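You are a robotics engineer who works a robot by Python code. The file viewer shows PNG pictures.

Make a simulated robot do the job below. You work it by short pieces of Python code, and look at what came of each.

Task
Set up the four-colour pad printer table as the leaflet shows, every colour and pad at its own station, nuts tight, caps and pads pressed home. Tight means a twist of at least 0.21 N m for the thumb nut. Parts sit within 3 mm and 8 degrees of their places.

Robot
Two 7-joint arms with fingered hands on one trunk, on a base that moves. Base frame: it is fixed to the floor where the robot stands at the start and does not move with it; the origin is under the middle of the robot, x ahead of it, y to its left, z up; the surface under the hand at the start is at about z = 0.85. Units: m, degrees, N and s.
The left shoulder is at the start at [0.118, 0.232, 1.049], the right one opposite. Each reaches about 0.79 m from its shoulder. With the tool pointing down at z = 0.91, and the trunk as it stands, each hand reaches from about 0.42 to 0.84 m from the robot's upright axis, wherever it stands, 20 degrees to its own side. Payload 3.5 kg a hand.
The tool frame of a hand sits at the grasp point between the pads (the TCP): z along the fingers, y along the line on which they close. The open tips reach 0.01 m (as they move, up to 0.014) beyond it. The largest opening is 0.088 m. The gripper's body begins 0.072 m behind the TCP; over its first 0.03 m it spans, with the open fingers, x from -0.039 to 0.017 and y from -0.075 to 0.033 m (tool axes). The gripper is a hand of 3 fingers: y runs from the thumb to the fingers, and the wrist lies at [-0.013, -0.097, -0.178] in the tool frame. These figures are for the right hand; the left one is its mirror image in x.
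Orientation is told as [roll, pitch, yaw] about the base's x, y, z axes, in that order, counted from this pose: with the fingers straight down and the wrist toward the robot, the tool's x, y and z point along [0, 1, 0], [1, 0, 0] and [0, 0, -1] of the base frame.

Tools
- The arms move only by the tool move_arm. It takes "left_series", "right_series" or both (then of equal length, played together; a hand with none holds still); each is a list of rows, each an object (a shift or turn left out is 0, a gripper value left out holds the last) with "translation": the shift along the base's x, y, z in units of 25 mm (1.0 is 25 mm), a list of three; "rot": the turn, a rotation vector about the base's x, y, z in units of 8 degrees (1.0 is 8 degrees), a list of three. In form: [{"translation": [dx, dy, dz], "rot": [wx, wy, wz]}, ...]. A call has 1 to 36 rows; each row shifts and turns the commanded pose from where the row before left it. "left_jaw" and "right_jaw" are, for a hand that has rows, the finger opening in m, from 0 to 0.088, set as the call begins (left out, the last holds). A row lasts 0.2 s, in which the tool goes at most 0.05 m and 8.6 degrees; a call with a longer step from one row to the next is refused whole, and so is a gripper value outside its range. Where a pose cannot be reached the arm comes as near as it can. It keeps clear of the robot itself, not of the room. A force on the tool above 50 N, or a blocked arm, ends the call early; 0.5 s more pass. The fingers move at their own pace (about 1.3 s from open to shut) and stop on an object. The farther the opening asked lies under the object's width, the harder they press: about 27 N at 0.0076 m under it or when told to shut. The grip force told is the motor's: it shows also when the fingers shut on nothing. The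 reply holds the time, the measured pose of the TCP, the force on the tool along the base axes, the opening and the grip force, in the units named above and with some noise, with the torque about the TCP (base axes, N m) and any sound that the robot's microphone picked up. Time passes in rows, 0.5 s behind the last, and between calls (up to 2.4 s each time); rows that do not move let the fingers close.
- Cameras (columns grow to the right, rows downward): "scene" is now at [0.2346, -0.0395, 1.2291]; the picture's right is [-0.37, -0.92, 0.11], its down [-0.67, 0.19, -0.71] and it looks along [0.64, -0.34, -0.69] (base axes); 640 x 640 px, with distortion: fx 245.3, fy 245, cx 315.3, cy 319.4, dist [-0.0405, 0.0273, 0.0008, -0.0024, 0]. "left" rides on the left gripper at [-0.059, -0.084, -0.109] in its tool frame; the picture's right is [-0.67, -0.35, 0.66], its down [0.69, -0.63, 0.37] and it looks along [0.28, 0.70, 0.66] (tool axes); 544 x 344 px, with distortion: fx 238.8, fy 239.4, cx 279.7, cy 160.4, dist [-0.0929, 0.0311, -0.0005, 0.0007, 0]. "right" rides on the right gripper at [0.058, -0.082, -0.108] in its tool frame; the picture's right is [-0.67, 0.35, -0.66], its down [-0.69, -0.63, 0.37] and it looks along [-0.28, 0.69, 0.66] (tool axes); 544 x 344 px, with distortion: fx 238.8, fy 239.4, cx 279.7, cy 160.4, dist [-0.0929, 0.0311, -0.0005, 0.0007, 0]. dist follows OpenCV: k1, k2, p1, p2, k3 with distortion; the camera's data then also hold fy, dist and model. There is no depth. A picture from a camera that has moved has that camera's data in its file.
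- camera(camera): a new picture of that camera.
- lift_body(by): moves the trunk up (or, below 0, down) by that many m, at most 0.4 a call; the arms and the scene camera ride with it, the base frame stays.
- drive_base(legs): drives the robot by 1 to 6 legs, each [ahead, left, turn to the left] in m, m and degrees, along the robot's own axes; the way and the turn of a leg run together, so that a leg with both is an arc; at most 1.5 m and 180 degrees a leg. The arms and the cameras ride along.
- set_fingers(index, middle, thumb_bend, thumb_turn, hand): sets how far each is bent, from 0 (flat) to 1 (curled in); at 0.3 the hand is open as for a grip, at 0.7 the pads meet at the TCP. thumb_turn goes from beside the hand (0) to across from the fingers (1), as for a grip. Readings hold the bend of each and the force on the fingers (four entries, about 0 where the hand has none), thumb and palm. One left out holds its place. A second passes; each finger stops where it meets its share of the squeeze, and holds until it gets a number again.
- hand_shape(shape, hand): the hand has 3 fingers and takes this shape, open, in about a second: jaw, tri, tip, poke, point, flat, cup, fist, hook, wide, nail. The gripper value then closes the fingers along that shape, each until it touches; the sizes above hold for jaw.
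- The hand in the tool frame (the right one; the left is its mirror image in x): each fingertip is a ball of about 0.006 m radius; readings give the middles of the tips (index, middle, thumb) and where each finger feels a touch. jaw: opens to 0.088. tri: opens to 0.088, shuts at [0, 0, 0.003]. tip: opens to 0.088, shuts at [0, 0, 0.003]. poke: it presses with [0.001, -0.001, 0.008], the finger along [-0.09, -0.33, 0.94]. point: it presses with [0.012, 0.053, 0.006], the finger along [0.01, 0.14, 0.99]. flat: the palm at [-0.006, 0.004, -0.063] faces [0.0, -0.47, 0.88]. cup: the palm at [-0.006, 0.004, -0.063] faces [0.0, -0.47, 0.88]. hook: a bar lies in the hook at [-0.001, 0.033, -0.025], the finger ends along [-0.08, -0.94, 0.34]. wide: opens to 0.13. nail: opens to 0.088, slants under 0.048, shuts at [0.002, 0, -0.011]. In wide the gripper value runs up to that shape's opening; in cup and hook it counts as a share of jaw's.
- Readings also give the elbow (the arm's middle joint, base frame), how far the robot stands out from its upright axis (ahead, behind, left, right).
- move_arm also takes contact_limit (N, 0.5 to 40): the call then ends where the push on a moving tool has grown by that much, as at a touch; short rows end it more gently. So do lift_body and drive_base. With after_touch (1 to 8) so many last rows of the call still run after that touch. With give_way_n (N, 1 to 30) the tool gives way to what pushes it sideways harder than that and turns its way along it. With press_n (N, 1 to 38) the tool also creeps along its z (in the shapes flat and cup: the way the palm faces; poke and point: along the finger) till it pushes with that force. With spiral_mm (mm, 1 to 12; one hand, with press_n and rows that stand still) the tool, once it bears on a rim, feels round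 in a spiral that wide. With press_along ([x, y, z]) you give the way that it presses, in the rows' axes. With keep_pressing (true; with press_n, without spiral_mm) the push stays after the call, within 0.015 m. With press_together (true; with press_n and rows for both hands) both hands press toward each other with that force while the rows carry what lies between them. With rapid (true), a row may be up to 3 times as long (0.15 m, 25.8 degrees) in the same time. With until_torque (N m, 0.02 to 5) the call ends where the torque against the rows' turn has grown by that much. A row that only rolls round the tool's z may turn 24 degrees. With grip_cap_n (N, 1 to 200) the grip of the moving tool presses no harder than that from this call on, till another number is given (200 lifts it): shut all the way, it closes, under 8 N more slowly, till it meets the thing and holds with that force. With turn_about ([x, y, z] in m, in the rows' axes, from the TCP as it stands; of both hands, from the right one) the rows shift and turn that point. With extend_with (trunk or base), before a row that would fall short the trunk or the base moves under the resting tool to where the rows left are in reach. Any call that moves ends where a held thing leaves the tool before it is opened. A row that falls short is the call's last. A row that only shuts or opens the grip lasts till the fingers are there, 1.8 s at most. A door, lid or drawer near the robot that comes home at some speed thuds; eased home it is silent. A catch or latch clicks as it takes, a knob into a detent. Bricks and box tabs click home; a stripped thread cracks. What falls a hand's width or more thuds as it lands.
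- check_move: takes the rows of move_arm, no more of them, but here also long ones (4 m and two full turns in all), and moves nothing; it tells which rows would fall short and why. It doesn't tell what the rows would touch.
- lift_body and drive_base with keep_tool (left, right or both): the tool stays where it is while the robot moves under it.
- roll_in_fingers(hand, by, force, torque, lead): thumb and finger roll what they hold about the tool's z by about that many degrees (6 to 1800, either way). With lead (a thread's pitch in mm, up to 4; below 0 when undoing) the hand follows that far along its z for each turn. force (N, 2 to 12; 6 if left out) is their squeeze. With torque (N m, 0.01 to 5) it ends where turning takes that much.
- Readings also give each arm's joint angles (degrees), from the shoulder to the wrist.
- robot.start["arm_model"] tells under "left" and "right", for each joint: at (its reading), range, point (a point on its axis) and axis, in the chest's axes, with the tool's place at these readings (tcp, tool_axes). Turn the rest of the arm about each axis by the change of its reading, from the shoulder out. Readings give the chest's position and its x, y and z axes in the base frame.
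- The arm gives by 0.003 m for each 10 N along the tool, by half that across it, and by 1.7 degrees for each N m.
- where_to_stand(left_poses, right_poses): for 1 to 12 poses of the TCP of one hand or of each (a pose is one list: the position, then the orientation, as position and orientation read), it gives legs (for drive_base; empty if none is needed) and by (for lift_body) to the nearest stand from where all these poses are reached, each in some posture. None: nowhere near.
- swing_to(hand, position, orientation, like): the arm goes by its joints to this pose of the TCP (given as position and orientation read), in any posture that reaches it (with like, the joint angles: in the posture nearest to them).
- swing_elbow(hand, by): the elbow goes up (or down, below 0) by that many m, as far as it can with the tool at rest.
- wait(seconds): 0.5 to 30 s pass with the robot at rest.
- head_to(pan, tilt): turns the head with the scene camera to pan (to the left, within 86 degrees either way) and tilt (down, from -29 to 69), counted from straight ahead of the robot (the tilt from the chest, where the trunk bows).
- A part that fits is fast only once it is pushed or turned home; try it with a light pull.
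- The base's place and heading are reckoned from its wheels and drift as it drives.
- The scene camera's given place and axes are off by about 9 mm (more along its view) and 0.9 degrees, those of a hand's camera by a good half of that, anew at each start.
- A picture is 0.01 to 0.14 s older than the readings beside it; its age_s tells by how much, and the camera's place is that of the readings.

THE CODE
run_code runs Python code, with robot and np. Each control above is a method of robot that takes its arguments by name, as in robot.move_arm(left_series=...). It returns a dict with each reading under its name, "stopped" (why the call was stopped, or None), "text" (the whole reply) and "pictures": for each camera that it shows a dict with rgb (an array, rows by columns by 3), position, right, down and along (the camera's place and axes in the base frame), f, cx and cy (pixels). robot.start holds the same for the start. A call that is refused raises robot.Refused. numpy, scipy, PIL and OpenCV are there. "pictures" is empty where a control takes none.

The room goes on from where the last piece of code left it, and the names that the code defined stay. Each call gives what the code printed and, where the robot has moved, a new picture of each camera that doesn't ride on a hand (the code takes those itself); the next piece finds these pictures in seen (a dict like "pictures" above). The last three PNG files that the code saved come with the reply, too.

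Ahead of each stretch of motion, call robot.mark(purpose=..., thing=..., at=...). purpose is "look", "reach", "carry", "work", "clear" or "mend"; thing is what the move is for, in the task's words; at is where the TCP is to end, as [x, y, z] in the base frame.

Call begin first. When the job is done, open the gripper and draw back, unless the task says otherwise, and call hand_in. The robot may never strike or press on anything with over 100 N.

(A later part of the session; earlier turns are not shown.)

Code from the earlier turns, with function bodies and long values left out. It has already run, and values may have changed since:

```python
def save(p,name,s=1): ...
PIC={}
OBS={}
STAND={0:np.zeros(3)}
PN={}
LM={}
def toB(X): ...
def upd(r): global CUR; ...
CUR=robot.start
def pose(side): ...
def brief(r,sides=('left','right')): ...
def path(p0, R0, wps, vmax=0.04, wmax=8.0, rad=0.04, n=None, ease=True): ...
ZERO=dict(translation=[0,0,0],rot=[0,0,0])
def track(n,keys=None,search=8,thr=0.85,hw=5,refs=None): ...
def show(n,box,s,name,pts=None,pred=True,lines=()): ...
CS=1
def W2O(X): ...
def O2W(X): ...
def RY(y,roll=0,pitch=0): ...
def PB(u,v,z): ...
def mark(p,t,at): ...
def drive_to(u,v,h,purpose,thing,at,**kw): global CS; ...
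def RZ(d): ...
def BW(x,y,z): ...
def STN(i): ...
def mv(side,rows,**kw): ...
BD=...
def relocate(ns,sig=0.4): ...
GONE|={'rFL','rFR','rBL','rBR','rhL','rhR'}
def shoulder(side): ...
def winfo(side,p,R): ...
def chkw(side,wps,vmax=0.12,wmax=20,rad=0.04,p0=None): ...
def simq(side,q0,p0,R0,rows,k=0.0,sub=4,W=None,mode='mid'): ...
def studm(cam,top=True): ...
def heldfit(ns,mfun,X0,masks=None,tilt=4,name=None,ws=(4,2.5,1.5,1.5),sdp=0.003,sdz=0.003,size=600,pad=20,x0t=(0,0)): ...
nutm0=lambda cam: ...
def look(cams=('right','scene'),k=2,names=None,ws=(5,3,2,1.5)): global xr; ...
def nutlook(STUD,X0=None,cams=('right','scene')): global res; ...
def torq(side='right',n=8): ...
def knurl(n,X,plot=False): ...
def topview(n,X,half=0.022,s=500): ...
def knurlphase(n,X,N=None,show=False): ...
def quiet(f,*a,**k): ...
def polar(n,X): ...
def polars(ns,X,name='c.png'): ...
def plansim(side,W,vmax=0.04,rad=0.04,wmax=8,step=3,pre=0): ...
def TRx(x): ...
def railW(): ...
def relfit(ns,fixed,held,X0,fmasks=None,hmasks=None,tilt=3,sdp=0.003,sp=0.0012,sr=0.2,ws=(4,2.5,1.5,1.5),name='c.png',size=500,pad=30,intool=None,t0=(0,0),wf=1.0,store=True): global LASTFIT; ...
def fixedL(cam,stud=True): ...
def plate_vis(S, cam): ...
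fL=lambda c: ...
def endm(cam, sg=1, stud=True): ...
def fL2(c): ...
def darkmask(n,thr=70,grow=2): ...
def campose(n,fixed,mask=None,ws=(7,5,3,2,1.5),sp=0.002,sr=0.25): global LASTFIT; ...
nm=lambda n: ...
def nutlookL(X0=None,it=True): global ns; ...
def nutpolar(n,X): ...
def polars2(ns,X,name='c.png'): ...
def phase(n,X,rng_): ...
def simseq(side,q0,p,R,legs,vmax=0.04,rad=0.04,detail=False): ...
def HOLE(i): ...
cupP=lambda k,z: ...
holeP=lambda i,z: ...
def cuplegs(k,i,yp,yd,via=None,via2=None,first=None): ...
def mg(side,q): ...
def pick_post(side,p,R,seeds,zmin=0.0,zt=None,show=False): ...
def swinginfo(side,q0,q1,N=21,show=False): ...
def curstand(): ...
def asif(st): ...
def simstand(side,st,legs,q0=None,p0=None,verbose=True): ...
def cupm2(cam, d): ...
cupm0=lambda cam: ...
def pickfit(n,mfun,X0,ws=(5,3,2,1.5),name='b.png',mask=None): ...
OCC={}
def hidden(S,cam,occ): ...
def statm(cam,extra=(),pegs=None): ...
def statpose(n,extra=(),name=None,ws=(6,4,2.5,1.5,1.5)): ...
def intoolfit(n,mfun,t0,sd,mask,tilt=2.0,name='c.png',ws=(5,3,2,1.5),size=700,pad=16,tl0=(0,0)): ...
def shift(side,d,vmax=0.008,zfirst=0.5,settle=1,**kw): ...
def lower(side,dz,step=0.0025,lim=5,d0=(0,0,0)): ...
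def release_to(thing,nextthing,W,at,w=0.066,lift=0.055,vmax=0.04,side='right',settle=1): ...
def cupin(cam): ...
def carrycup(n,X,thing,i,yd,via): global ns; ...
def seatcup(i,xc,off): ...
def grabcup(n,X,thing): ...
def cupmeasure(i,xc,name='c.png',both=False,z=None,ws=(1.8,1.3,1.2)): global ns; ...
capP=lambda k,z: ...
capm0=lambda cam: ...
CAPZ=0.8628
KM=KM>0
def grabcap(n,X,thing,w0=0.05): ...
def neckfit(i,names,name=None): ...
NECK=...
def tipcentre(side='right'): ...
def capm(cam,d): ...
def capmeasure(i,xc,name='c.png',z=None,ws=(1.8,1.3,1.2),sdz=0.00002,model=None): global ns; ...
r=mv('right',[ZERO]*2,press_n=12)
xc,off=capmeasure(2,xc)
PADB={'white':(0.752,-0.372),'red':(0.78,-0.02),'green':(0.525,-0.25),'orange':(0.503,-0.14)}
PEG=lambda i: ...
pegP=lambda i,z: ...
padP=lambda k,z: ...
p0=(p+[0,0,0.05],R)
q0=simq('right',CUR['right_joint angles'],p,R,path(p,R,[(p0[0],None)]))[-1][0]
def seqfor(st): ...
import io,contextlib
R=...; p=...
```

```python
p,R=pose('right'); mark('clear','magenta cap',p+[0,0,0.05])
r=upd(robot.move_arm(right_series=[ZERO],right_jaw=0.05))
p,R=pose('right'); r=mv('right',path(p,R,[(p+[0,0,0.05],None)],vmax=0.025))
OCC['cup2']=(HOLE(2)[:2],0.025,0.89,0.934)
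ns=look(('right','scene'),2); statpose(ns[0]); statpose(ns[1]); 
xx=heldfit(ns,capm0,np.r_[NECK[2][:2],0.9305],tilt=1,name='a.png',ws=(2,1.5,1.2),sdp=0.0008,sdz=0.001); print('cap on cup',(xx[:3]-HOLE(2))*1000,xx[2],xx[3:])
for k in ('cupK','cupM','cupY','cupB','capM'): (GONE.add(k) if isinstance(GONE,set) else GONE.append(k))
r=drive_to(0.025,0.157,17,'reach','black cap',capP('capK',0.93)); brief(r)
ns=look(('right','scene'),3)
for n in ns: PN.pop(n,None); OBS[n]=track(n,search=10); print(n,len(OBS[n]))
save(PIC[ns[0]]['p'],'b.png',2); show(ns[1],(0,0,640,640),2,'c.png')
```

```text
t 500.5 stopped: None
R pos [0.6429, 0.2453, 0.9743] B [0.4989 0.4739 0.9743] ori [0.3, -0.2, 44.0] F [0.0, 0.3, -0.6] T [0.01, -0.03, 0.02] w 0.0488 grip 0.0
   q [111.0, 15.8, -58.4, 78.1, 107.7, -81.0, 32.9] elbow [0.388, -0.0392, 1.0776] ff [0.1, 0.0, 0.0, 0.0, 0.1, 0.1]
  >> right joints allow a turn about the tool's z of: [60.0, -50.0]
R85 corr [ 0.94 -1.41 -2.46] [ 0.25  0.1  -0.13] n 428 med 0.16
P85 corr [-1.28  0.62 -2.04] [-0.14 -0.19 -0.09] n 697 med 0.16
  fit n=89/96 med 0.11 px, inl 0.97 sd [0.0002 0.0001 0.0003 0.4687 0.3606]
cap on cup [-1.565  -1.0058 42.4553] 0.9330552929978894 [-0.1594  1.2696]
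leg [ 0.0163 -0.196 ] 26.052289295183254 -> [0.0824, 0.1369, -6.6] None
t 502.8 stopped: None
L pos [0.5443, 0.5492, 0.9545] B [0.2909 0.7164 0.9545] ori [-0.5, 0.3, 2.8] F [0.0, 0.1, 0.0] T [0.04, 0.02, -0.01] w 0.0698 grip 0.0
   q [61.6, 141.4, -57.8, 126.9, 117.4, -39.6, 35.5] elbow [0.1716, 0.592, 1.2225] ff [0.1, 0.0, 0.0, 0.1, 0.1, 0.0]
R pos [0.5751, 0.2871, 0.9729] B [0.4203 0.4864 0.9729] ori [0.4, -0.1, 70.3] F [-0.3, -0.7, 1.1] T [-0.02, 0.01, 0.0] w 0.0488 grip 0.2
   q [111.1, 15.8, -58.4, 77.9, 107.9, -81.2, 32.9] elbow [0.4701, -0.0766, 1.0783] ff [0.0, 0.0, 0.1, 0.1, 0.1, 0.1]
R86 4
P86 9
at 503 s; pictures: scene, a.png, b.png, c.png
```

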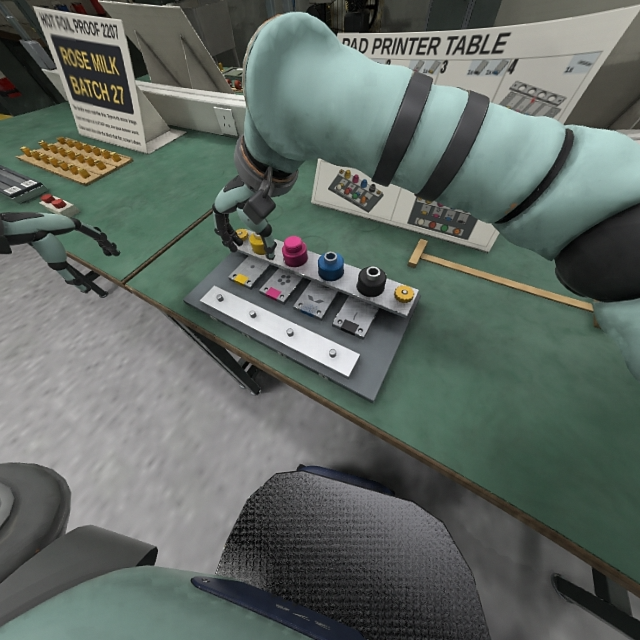

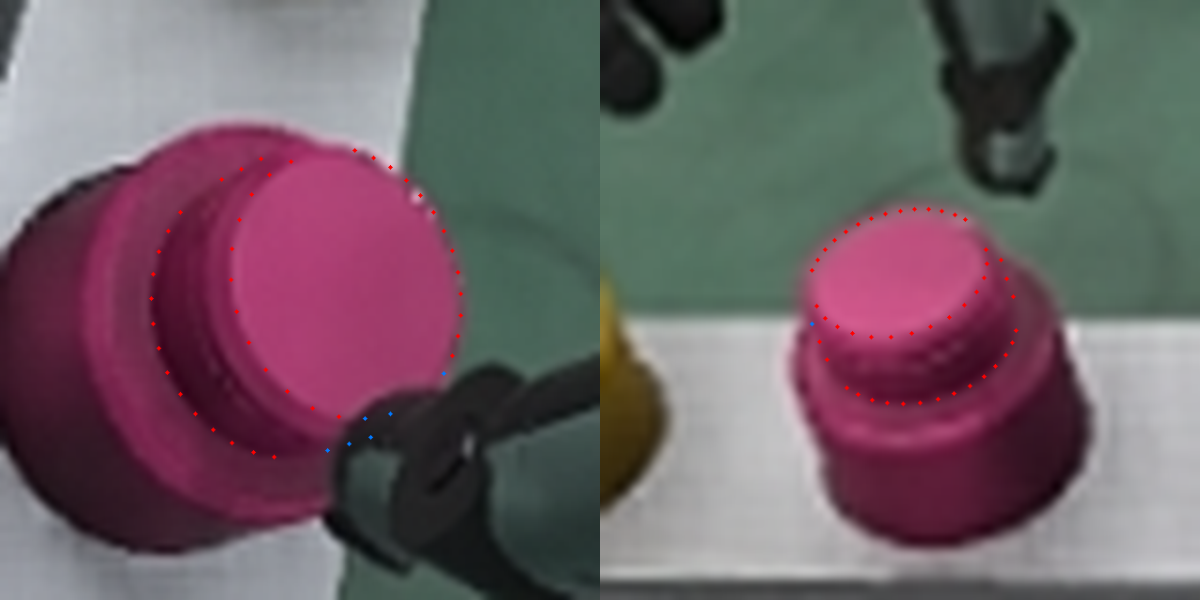

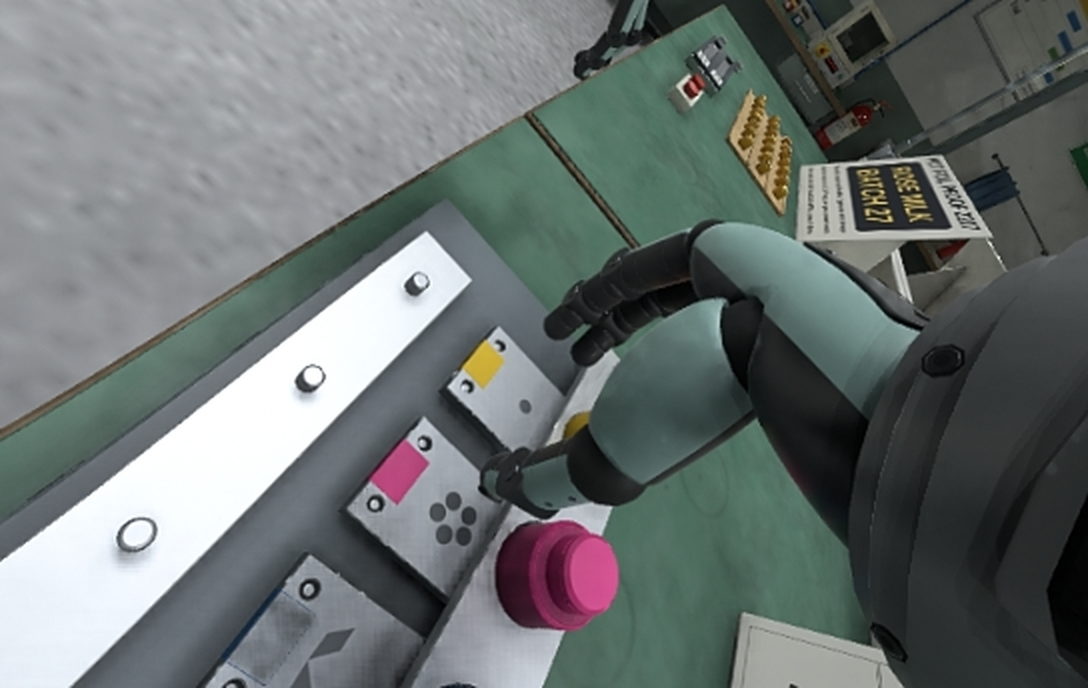

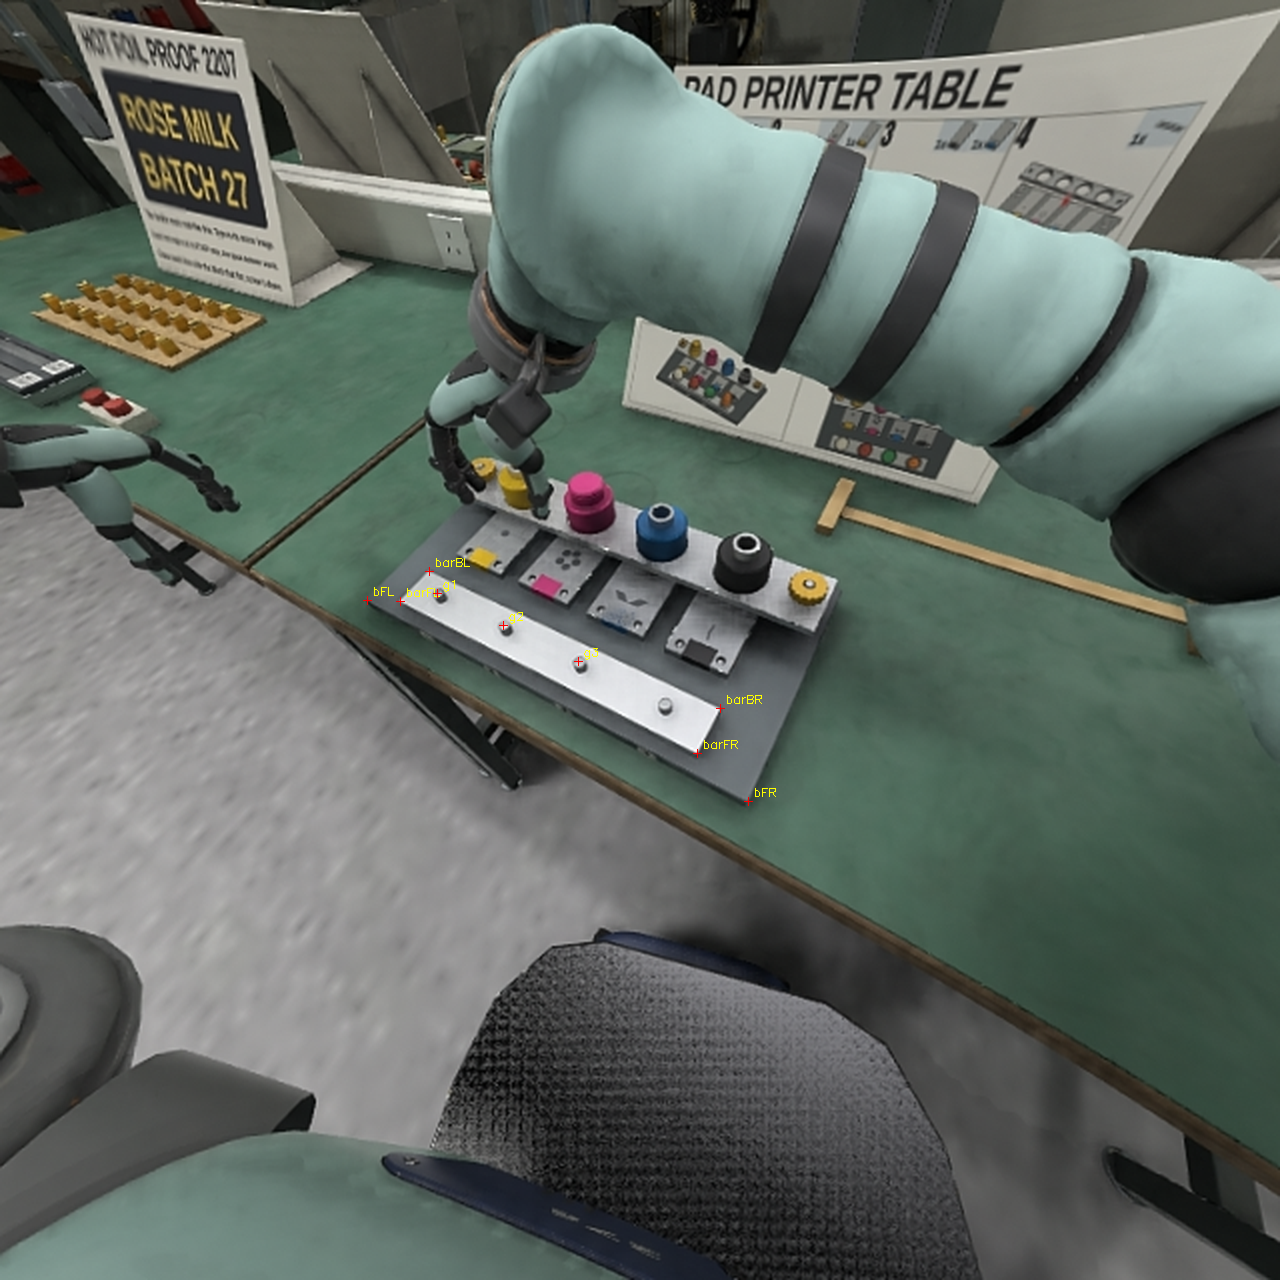

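```python
relocate(ns); Zo=RZ(-np.degrees(STAND[CS][2])); print(curstand())
statpose(ns[0]); statpose(ns[1])
xx=heldfit(['R85','P85']+ns,capm0,np.r_[NECK[2][:2],0.9315],tilt=1,name='a.png',ws=(2,1.5,1.2),sdp=0.0008,sdz=0.001,size=400); print('cap on cup',(xx[:3]-HOLE(2))*1000,xx[2],xx[3:])
SH=toB(O2W(shoulder('right'))); az=lambda U:np.degrees(np.arctan2(U[1]-SH[1],U[0]-SH[0])); print(SH)
p,R=pose('right'); mark('reach','black cap',capP('capK',0.862))
W=[(PB(0.58,0.26,0.975),RY(45)),(capP('capK',0.955),RY(5)),(capP('capK',0.93),RY(5))]
rows=plansim('right',W,vmax=0.045,rad=0.05,step=4)
```

```text
stand 6 [-1.0025  3.8233] 0.5825483677673887 rms px 0.52
[ 0.0193  0.1614 16.6225]
R86 corr [-0.31 -1.   -0.64] [ 0.08 -0.14 -0.06] n 425 med 0.16
P86 corr [-0.27 -0.1  -1.54] [-0.06 -0.06  0.03] n 684 med 0.16
  fit n=182/192 med 0.16 px, inl 0.95 sd [0.0001 0.0001 0.0002 0.3602 0.2754]
cap on cup [-1.334  -0.9131 41.9463] 0.932546266227008 [0.049  1.0861]
[ 0.1988 -0.0271  1.049 ]
15 every row is in reach
   [110.  19. -59.  82. 107. -81.  37.] elb [0.477 0.099 1.076] tcp [0.43  0.472 0.973]
   [106.  46. -62. 103. 102. -84.  63.] elb [ 0.504 -0.039  1.093] tcp [0.527 0.333 0.974]
   [101.  65. -63. 103. 100. -87.  72.] elb [ 0.485 -0.137  1.097] tcp [0.642 0.198 0.97 ]
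   [ 98.  67. -65.  80.  95. -85.  69.] elb [ 0.48  -0.153  1.087] tcp [0.772 0.077 0.957]
   [ 95.  66. -66.  74.  92. -82.  69.] elb [ 0.482 -0.15   1.075] tcp [0.796 0.055 0.93 ]
at 503 s; pictures: scene, a.png
```

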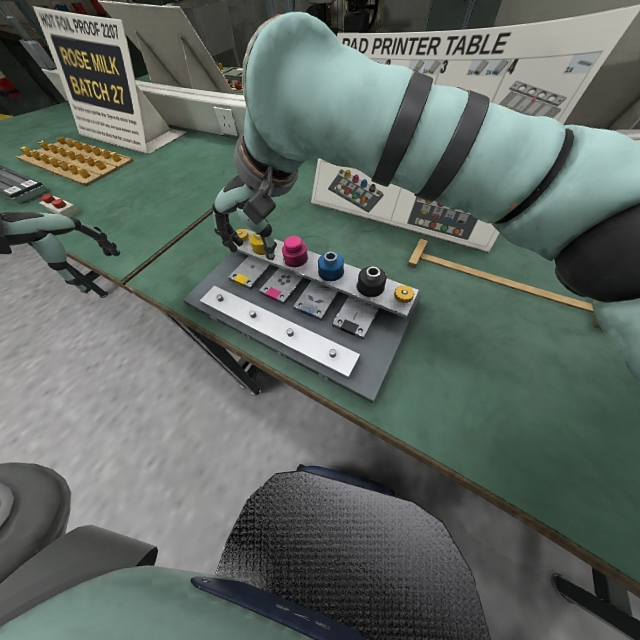

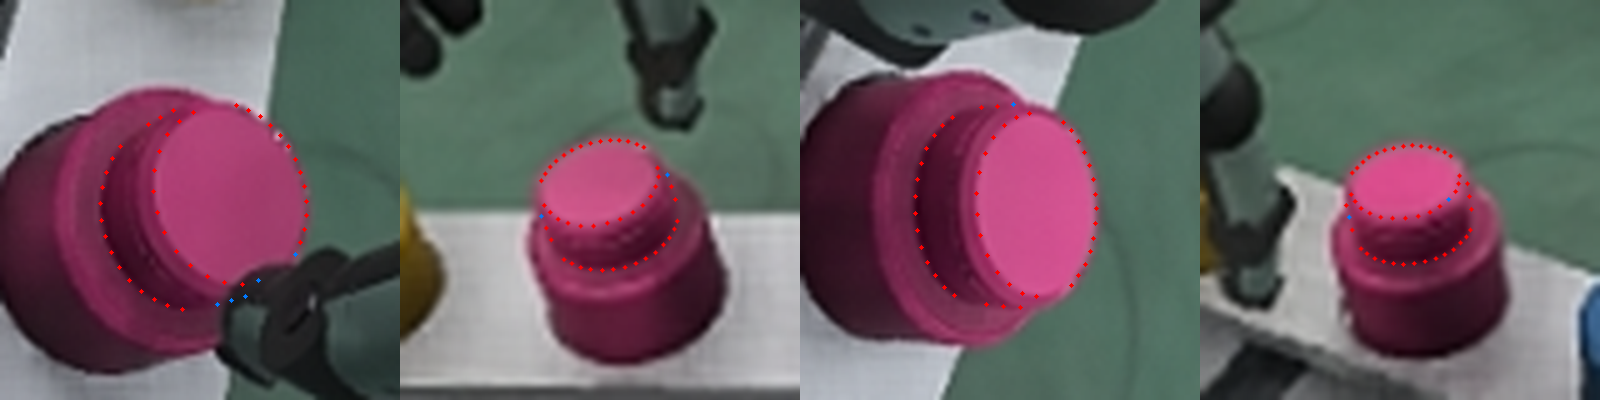

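```python
import inspect
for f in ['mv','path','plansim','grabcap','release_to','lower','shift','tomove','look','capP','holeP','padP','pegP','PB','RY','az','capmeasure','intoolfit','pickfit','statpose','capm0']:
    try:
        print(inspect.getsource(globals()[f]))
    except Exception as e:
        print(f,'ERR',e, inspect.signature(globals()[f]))
print(LM); print(PADB); print(OCC); print(NECK)
```

```text
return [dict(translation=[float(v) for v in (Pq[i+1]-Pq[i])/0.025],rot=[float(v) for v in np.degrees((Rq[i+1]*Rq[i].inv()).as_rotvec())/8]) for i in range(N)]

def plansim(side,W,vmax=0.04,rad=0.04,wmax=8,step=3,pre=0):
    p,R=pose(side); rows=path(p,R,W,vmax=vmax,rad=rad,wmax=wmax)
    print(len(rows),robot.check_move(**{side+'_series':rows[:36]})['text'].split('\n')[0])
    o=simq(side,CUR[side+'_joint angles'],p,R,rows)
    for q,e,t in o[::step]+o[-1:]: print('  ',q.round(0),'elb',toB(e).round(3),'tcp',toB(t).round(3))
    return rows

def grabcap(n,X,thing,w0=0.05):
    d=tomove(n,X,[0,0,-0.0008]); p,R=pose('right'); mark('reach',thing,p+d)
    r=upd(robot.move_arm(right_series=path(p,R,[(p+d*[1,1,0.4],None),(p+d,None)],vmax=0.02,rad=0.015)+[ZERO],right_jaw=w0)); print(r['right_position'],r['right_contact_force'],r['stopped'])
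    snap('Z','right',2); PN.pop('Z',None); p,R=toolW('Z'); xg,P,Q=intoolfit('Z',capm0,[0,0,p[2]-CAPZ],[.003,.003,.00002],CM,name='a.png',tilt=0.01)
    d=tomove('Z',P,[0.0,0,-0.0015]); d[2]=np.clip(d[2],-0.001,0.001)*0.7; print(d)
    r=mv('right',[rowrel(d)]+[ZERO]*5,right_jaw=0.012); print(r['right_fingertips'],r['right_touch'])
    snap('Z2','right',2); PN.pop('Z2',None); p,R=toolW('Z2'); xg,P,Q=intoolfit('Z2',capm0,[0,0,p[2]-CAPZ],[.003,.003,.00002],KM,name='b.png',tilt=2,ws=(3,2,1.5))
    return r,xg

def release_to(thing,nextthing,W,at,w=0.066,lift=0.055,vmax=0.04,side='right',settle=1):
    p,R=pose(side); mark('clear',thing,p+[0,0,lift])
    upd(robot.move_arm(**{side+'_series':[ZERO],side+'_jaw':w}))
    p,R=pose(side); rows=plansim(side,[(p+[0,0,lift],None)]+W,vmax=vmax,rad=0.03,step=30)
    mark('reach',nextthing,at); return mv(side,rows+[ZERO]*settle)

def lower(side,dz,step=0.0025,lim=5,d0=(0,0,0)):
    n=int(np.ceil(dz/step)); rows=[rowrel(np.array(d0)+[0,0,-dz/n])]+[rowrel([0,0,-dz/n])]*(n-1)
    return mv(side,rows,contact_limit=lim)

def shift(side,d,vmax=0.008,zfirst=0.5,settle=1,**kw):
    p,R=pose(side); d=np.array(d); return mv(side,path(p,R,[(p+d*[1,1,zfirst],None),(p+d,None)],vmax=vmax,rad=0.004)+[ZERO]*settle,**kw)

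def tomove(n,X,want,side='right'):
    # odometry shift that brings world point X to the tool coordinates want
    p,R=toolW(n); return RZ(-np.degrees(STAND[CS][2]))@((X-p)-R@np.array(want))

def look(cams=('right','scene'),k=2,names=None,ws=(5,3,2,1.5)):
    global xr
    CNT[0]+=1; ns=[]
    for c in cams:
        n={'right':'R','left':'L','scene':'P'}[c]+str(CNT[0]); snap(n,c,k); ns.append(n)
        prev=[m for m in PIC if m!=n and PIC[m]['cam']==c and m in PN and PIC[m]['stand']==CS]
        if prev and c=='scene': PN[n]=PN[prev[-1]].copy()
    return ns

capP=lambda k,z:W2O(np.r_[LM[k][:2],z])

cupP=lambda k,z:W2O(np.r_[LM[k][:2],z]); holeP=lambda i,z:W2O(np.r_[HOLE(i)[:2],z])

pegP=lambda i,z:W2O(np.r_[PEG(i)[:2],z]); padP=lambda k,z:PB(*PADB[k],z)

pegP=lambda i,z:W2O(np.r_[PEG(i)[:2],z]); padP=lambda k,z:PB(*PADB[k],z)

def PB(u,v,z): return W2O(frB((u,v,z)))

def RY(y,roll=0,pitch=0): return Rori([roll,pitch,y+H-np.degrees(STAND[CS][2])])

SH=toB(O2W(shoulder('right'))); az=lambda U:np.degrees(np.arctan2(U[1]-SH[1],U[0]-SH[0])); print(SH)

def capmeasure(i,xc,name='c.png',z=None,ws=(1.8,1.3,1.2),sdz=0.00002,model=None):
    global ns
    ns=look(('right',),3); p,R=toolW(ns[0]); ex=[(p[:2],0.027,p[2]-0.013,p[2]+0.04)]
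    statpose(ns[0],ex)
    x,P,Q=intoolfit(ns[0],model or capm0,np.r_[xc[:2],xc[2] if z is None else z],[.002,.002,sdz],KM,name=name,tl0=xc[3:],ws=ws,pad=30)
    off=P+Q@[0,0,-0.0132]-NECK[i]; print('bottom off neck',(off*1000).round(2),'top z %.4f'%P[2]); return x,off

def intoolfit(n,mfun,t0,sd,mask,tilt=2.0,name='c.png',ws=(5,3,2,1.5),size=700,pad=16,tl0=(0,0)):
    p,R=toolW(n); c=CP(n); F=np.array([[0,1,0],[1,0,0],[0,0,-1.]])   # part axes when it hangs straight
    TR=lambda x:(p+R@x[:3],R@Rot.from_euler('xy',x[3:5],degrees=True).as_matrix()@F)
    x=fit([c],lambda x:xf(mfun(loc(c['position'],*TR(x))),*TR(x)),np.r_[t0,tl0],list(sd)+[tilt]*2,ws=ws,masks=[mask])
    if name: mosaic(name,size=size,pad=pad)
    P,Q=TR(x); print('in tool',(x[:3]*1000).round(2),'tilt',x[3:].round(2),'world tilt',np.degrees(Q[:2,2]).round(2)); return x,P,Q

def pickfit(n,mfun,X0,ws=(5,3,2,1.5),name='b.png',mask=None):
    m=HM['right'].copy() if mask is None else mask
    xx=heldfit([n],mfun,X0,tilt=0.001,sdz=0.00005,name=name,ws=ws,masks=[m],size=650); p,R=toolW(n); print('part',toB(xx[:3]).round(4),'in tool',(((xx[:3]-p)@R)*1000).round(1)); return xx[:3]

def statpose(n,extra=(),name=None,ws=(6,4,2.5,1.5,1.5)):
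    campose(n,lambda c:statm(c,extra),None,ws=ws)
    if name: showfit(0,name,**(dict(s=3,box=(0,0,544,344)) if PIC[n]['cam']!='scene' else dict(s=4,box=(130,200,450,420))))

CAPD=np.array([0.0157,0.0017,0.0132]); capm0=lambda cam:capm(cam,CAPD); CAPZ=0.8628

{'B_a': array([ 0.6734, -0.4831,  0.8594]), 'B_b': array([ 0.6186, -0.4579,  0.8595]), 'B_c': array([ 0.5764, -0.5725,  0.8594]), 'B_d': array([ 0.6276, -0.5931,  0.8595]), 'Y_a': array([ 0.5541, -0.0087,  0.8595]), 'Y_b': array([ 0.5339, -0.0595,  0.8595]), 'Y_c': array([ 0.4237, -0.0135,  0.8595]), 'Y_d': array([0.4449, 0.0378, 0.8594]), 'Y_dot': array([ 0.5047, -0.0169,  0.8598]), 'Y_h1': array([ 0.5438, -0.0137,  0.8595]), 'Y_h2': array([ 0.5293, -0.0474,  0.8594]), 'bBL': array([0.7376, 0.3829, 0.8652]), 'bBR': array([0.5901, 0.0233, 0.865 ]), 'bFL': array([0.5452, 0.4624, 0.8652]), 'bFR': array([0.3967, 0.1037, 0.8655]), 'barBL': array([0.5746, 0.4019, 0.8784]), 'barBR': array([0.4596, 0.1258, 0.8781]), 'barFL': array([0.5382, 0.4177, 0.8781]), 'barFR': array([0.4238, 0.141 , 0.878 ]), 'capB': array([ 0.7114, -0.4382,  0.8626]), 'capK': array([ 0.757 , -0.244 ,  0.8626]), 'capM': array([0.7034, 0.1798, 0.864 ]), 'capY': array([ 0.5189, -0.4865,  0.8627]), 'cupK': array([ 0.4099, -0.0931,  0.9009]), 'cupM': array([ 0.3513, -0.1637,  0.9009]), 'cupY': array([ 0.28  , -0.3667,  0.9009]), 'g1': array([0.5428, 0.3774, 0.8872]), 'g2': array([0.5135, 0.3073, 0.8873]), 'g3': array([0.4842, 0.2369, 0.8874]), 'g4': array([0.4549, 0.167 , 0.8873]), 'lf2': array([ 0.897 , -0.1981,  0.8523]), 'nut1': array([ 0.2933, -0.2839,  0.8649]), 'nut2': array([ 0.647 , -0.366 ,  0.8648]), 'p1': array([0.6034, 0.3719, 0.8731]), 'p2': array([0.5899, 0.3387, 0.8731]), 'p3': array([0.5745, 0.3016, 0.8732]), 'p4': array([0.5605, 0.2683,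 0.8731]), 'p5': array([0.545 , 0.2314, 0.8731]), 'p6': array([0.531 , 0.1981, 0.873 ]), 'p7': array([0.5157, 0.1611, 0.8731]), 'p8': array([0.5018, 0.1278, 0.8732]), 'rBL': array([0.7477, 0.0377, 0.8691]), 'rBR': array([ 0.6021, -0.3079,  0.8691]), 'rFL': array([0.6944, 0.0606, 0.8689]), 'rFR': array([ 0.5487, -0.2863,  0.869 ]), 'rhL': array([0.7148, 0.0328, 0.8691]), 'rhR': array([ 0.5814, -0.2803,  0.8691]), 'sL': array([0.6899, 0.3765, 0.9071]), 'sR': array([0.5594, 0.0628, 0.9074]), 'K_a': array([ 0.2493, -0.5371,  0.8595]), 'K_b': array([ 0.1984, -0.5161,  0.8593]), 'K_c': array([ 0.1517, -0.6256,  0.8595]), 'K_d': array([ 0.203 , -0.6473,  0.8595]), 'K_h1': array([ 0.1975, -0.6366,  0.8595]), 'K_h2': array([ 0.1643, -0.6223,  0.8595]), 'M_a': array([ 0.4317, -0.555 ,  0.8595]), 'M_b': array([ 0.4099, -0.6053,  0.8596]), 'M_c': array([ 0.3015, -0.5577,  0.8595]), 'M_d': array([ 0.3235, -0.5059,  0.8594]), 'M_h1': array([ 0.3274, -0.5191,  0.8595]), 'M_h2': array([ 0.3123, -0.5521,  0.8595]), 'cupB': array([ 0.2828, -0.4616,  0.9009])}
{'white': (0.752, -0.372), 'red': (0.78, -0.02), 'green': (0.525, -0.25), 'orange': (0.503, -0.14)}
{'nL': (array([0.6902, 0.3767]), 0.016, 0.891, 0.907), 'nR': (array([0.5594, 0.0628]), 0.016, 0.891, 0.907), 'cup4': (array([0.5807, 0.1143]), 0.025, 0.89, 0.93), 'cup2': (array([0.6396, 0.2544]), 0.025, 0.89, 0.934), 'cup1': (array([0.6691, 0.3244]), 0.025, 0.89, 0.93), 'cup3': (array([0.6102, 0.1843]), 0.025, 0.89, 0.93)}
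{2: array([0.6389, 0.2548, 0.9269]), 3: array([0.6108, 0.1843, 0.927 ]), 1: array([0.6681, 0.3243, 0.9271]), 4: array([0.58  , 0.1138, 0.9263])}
at 503 s; pictures: none, as the robot has not moved
```

```python
ns=look(('scene','right'),1)
from PIL import Image
Image.fromarray(PIC[ns[0]]['rgb'].astype(np.uint8)).resize((1100,1100),Image.LANCZOS).save('a.png')
Image.fromarray(PIC[ns[1]]['rgb'].astype(np.uint8)).resize((1088,688),Image.LANCZOS).save('b.png')
print(az(toB(LM['capK'])), toB(LM['capK']), toB(LM['capB']), toB(LM['capY']))
for i in range(1,5): print(i,toB(NECK[i]).round(3),az(toB(NECK[i])).round(1),toB(PEG(i)).round(3),az(toB(PEG(i))).round(1))
W=[(PB(0.56,0.22,0.975),RY(40)),(PB(0.68,0.07,0.965),RY(15)),(capP('capK',0.95),RY(10)),(capP('capK',0.92),RY(10))]
rows=plansim('right',W)
```

```text
Traceback (most recent call last):
  File "code164", line 4, in <module>
    Image.fromarray(PIC[ns[0]]['rgb'].astype(np.uint8)).resize((1100,1100),Image.LANCZOS).save('a.png')
                    ~~~~~~~~~~^^^^^^^
KeyError: 'rgb'
at 503 s; pictures: none, as the robot has not moved
```

```python
print(PIC[ns[0]].keys())
print(az(toB(LM['capK'])), toB(LM['capK']), toB(LM['capB']), toB(LM['capY']))
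for i in range(1,5): print(i,toB(NECK[i]).round(3),az(toB(NECK[i])).round(1),toB(PEG(i)).round(3),az(toB(PEG(i))).round(1))
W=[(PB(0.56,0.22,0.975),RY(40)),(PB(0.68,0.07,0.965),RY(15)),(capP('capK',0.95),RY(10)),(capP('capK',0.92),RY(10))]
rows=plansim('right',W)
```

```text
dict_keys(['p', 'cam', 'stand'])
8.933487418606788 [0.7926 0.0662 0.8626] [ 0.8253 -0.1306  0.8626] [ 0.6662 -0.2492  0.8627]
1 [0.492 0.556 0.927] 63.3 [0.356 0.557 0.887] 75.0
2 [0.492 0.481 0.927] 60.1 [0.356 0.481 0.887] 72.8
3 [0.493 0.405 0.927] 55.8 [0.356 0.405 0.887] 70.1
4 [0.492 0.328 0.926] 50.5 [0.356 0.329 0.887] 66.2
18 every row is in reach
   [110.  19. -59.  82. 107. -81.  37.] elb [0.477 0.1   1.077] tcp [0.427 0.473 0.973]
   [108.  38. -62. 102. 103. -83.  59.] elb [0.503 0.002 1.09 ] tcp [0.478 0.376 0.974]
   [106.  57. -63. 114. 102. -87.  75.] elb [ 0.496 -0.094  1.105] tcp [0.532 0.273 0.975]
   [102.  72. -63. 116. 102. -88.  80.] elb [ 0.467 -0.169  1.109] tcp [0.594 0.174 0.973]
   [ 97.  81. -64. 108. 100. -86.  77.] elb [ 0.442 -0.21   1.106] tcp [0.666 0.083 0.966]
   [ 96.  70. -64.  80.  96. -82.  64.] elb [ 0.473 -0.167  1.086] tcp [0.775 0.056 0.953]
   [ 94.  67. -65.  74.  92. -78.  62.] elb [ 0.481 -0.155  1.069] tcp [0.796 0.055 0.92 ]
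at 503 s; pictures: scene
```

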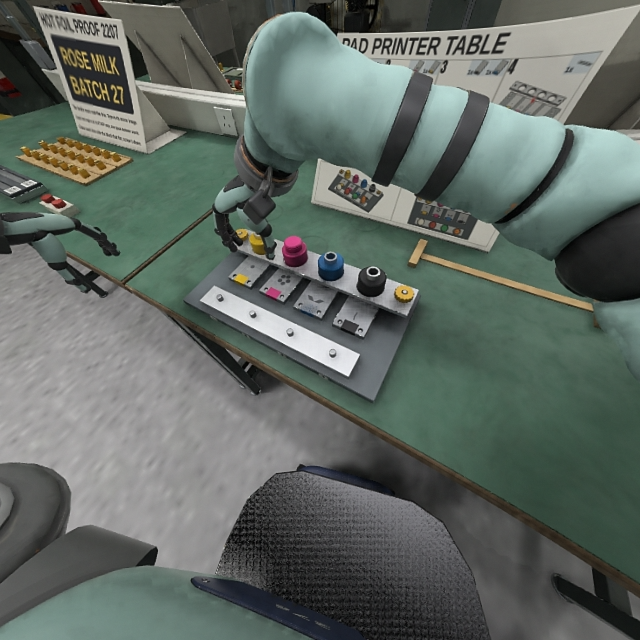

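```python
W=[(PB(0.56,0.22,0.975),RY(40)),(PB(0.68,0.07,0.965),RY(15)),(capP('capK',0.94),RY(10)),(capP('capK',0.905),RY(10))]
rows=plansim('right',W,step=30)
mark('reach','black cap',capP('capK',0.862))
r=mv('right',rows+[ZERO])
ns=look(('right',),2); save(PIC[ns[0]]['p'],'a.png',2)
X=pickfit(ns[0],capm0,np.r_[LM['capK'][:2],CAPZ],mask=np.zeros((344,544),bool))
```

```text
18 every row is in reach
   [110.  19. -59.  82. 107. -81.  37.] elb [0.477 0.1   1.077] tcp [0.428 0.473 0.973]
   [ 92.  66. -65.  75.  91. -76.  62.] elb [ 0.481 -0.156  1.063] tcp [0.796 0.055 0.905]
t 506.9 stopped: None
R pos [0.7548, -0.2558, 0.9049] B [0.7951 0.0545 0.9049] ori [-0.3, 0.0, -13.3] F [1.1, 0.6, 1.4] T [0.0, -0.01, 0.05] w 0.0492 grip 0.1
   q [92.3, 66.2, -65.0, 75.0, 90.3, -76.6, 62.2] elbow [0.3837, -0.3301, 1.0666] ff [0.1, 0.1, 0.0, 0.1, 0.0, 0.0]
  >> right joints allow a turn about the tool's z of: [80.0, -70.0]
  fit n=43/48 med 0.30 px, inl 0.86 sd [0.0001 0.0001 0.0001 0.001  0.001 ]
part [0.7922 0.0657 0.8628] in tool [-1.1  0.1 41.2]
at 507 s; pictures: scene, a.png, b.png
```

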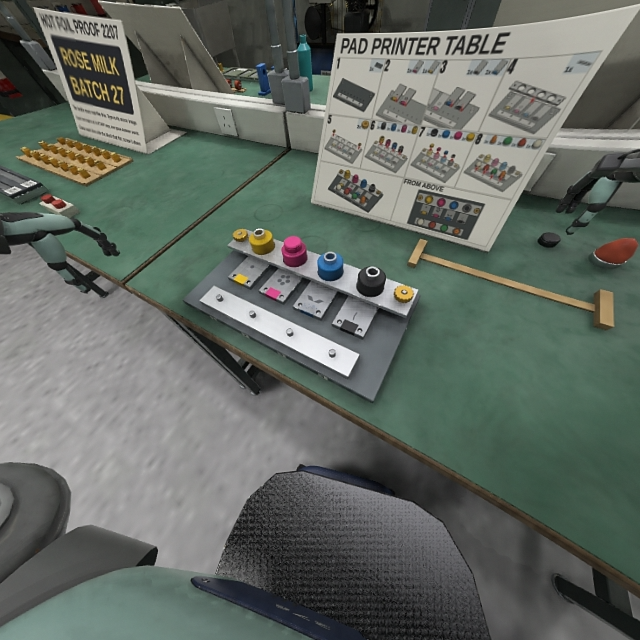

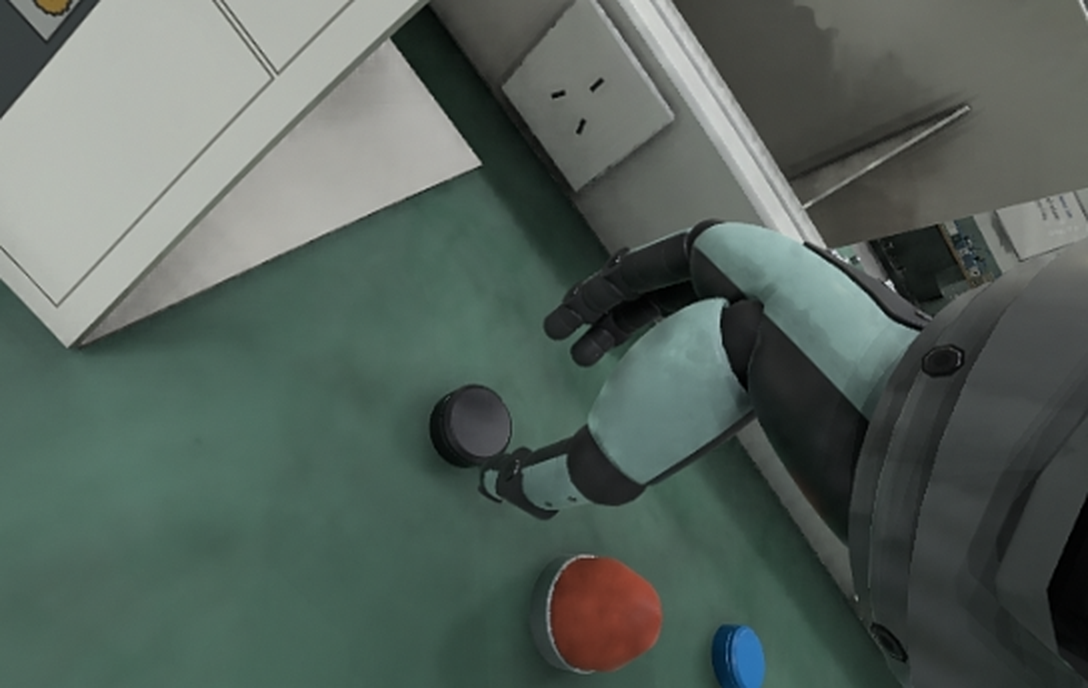

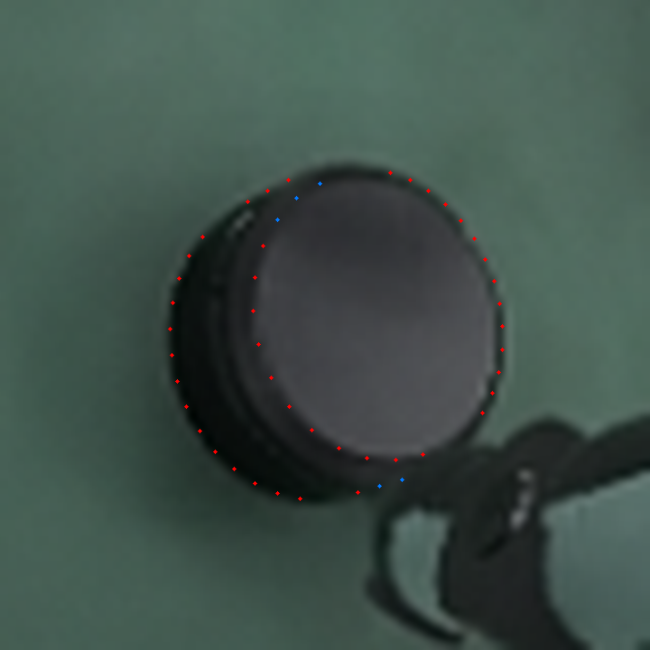

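```python
nRed=ns[0]; print(nRed)
r,xg=grabcap(ns[0],X,'black cap')
```

```text
R88
[0.7543, -0.2585, 0.8639] [-0.4, 0.4, 0.6] None
  fit n=37/48 med 0.37 px, inl 0.70 sd [0.0001 0.0001 0.     0.01   0.01  ]
in tool [ 0.98 -1.2   0.24] tilt [0. 0.] world tilt [0.03 0.37]
[-0.0009  0.0012 -0.0007]
t 509.5 stopped: None
R pos [0.7556, -0.256, 0.8618] B [0.7959 0.0546 0.8618] ori [-0.3, 0.0, -13.2] F [-0.3, -0.6, 0.5] T [0.0, 0.01, 0.01] w 0.0237 grip 18.2
   q [87.9, 65.2, -65.5, 75.5, 85.6, -71.6, 62.7] elbow [0.3779, -0.3327, 1.0449] ff [8.7, 7.9, 0.1, 0.0, 16.8, 0.0]
  >> right joints allow a turn about the tool's z of: [80.0, -70.0]
[[0.0091, 0.0188, 0.003], [-0.0073, 0.0194, 0.0035], [-0.0003, -0.019, 0.0014]] [[0.007, 0.0143, 0.0016], [-0.0059, 0.0156, 0.003], [0.0003, -0.015, 0.0025]]
  fit n=31/48 med 0.30 px, inl 0.74 sd [0.0001 0.0001 0.     0.5752 0.6201]
in tool [ 0.46  0.92 -1.36] tilt [-3.55 -9.63] world tilt [-1.34 10.48]
at 509 s; pictures: scene, a.png, b.png
```

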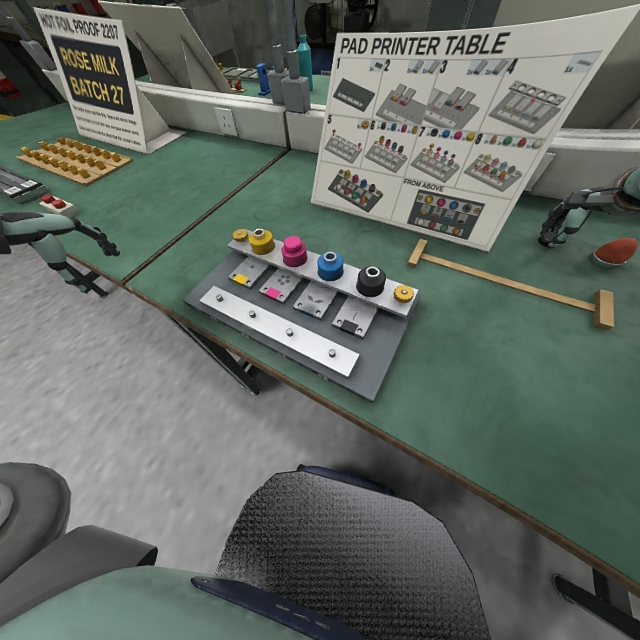

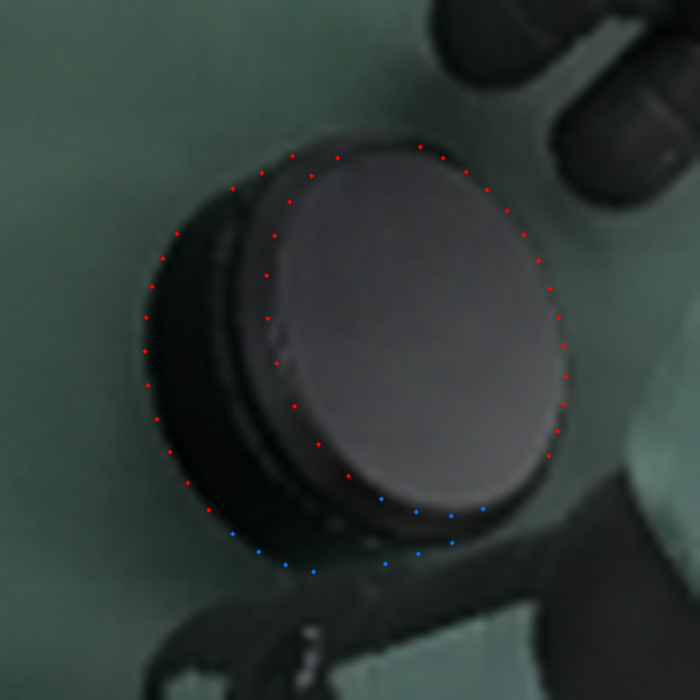

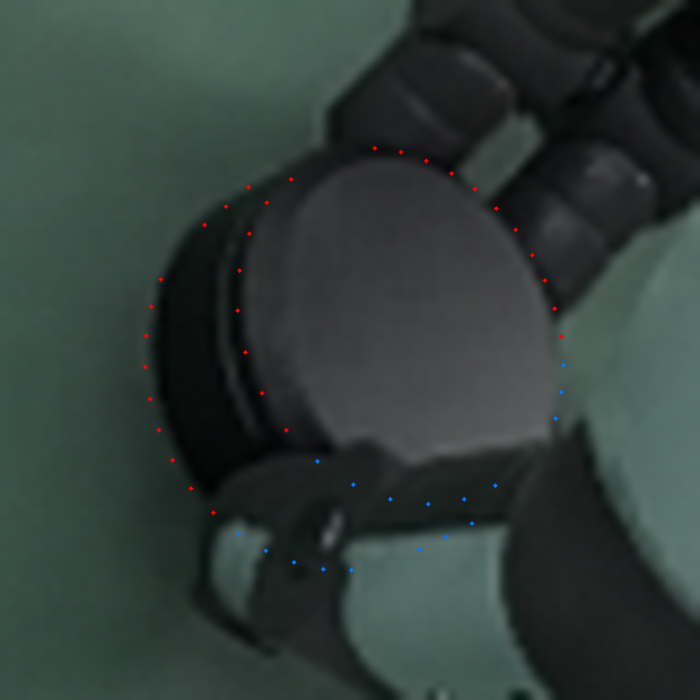

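```python
for z in (-0.0014,-0.002,-0.003):
    xg,P,Q=intoolfit('Z2',capm0,[-0.0003,-0.0001,z],[.002,.002,.00002],KM,name='b.png' if z==-0.002 else None,tilt=1,ws=(1.8,1.3,1.2))
a=az(toB(NECK[4]))
W=[(capP('capK',0.93),RY(10)),(PB(0.68,0.07,0.965),RY(15)),(PB(0.56,0.21,0.97),RY(38)),(W2O(np.r_[NECK[4][:2],0.965]),RY(a+3)),(W2O(np.r_[NECK[4][:2],NECK[4][2]+0.023]),RY(a+3))]
rows=plansim('right',W)
```

```text
fit n=24/48 med 0.30 px, inl 0.75 sd [0.0001 0.0001 0.     0.7367 0.7288]
in tool [-0.74 -0.14 -1.4 ] tilt [-6.85 -0.34] world tilt [-6.55  2.19]
  fit n=27/48 med 0.22 px, inl 0.93 sd [0.0001 0.0001 0.     0.661  0.6071]
in tool [-1.02  1.18 -2.  ] tilt [1.23 1.84] world tilt [ 0.85 -1.68]
  fit n=28/48 med 0.13 px, inl 0.89 sd [0.0001 0.0001 0.     0.5541 0.5617]
in tool [-0.66  0.4  -3.  ] tilt [1.77 1.84] world tilt [ 1.37 -1.8 ]
15 every row is in reach
   [ 89.  66. -65.  76.  87. -73.  63.] elb [ 0.483 -0.159  1.048] tcp [0.796 0.055 0.877]
   [ 95.  75. -64.  92.  96. -84.  71.] elb [ 0.462 -0.192  1.087] tcp [0.738 0.058 0.948]
   [ 98.  79. -63. 112. 100. -88.  79.] elb [ 0.45  -0.204  1.104] tcp [0.644 0.107 0.967]
   [103.  69. -63. 119. 102. -90.  83.] elb [ 0.477 -0.156  1.106] tcp [0.571 0.195 0.969]
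   [107.  52. -65. 115. 100. -90.  84.] elb [ 0.502 -0.071  1.104] tcp [0.513 0.292 0.966]
   [106.  47. -66. 114.  97. -89.  83.] elb [ 0.506 -0.044  1.093] tcp [0.497 0.32  0.949]
at 509 s; pictures: scene, b.png
```

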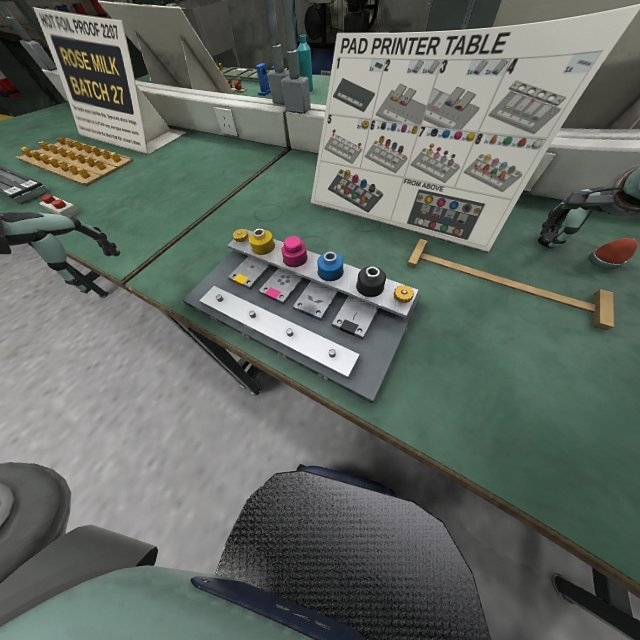

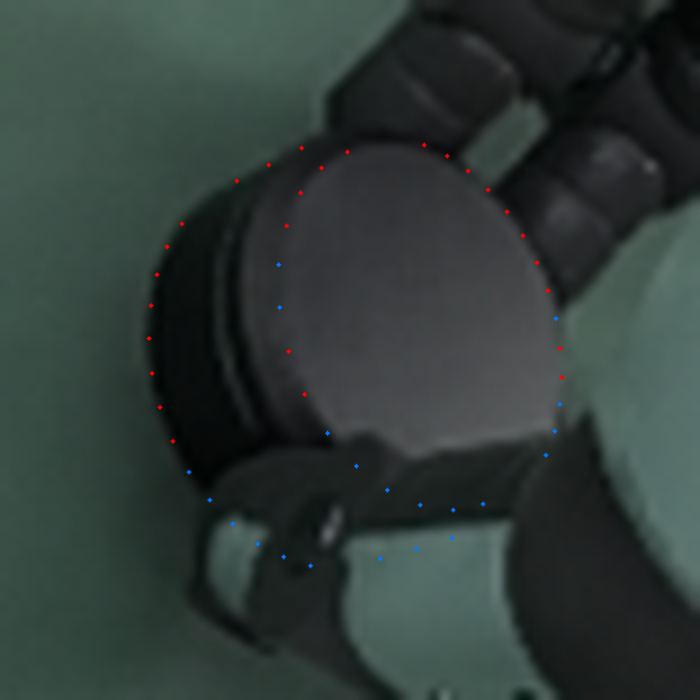

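```python
xc=np.array([-0.0006,0.0004,-0.003,1.0,1.0])
mark('carry','black cap',W2O(np.r_[NECK[4][:2],0.93]))
r=mv('right',rows+[ZERO]*3)
x,off=capmeasure(4,xc)
save(PIC[ns[0]]['p'],'a.png',2)
```

```text
t 513.1 stopped: None
R pos [0.5817, 0.1044, 0.9515] B [0.4967 0.3203 0.9515] ori [0.0, 0.0, 30.2] F [-0.5, -0.3, 0.1] T [0.02, -0.01, 0.01] w 0.0235 grip 17.9
   q [107.5, 47.4, -66.1, 113.8, 97.0, -88.0, 83.1] elbow [0.445, -0.2375, 1.1012] ff [8.9, 8.0, 0.0, 0.0, 16.4, 0.0]
  >> right joints allow a turn about the tool's z of: [100.0, -110.0]
R89 corr [ 0.64  0.97 -2.4 ] [-0.    0.06  0.06] n 547 med 0.20
  fit n=28/48 med 0.14 px, inl 0.86 sd [0.0002 0.0001 0.     0.5556 0.9443]
in tool [ 0.27  0.24 -3.  ] tilt [1.67 0.31] world tilt [1.68 0.55]
bottom off neck [-0.94  2.36 12.22] top z 0.9517
at 513 s; pictures: scene, c.png, a.png
```

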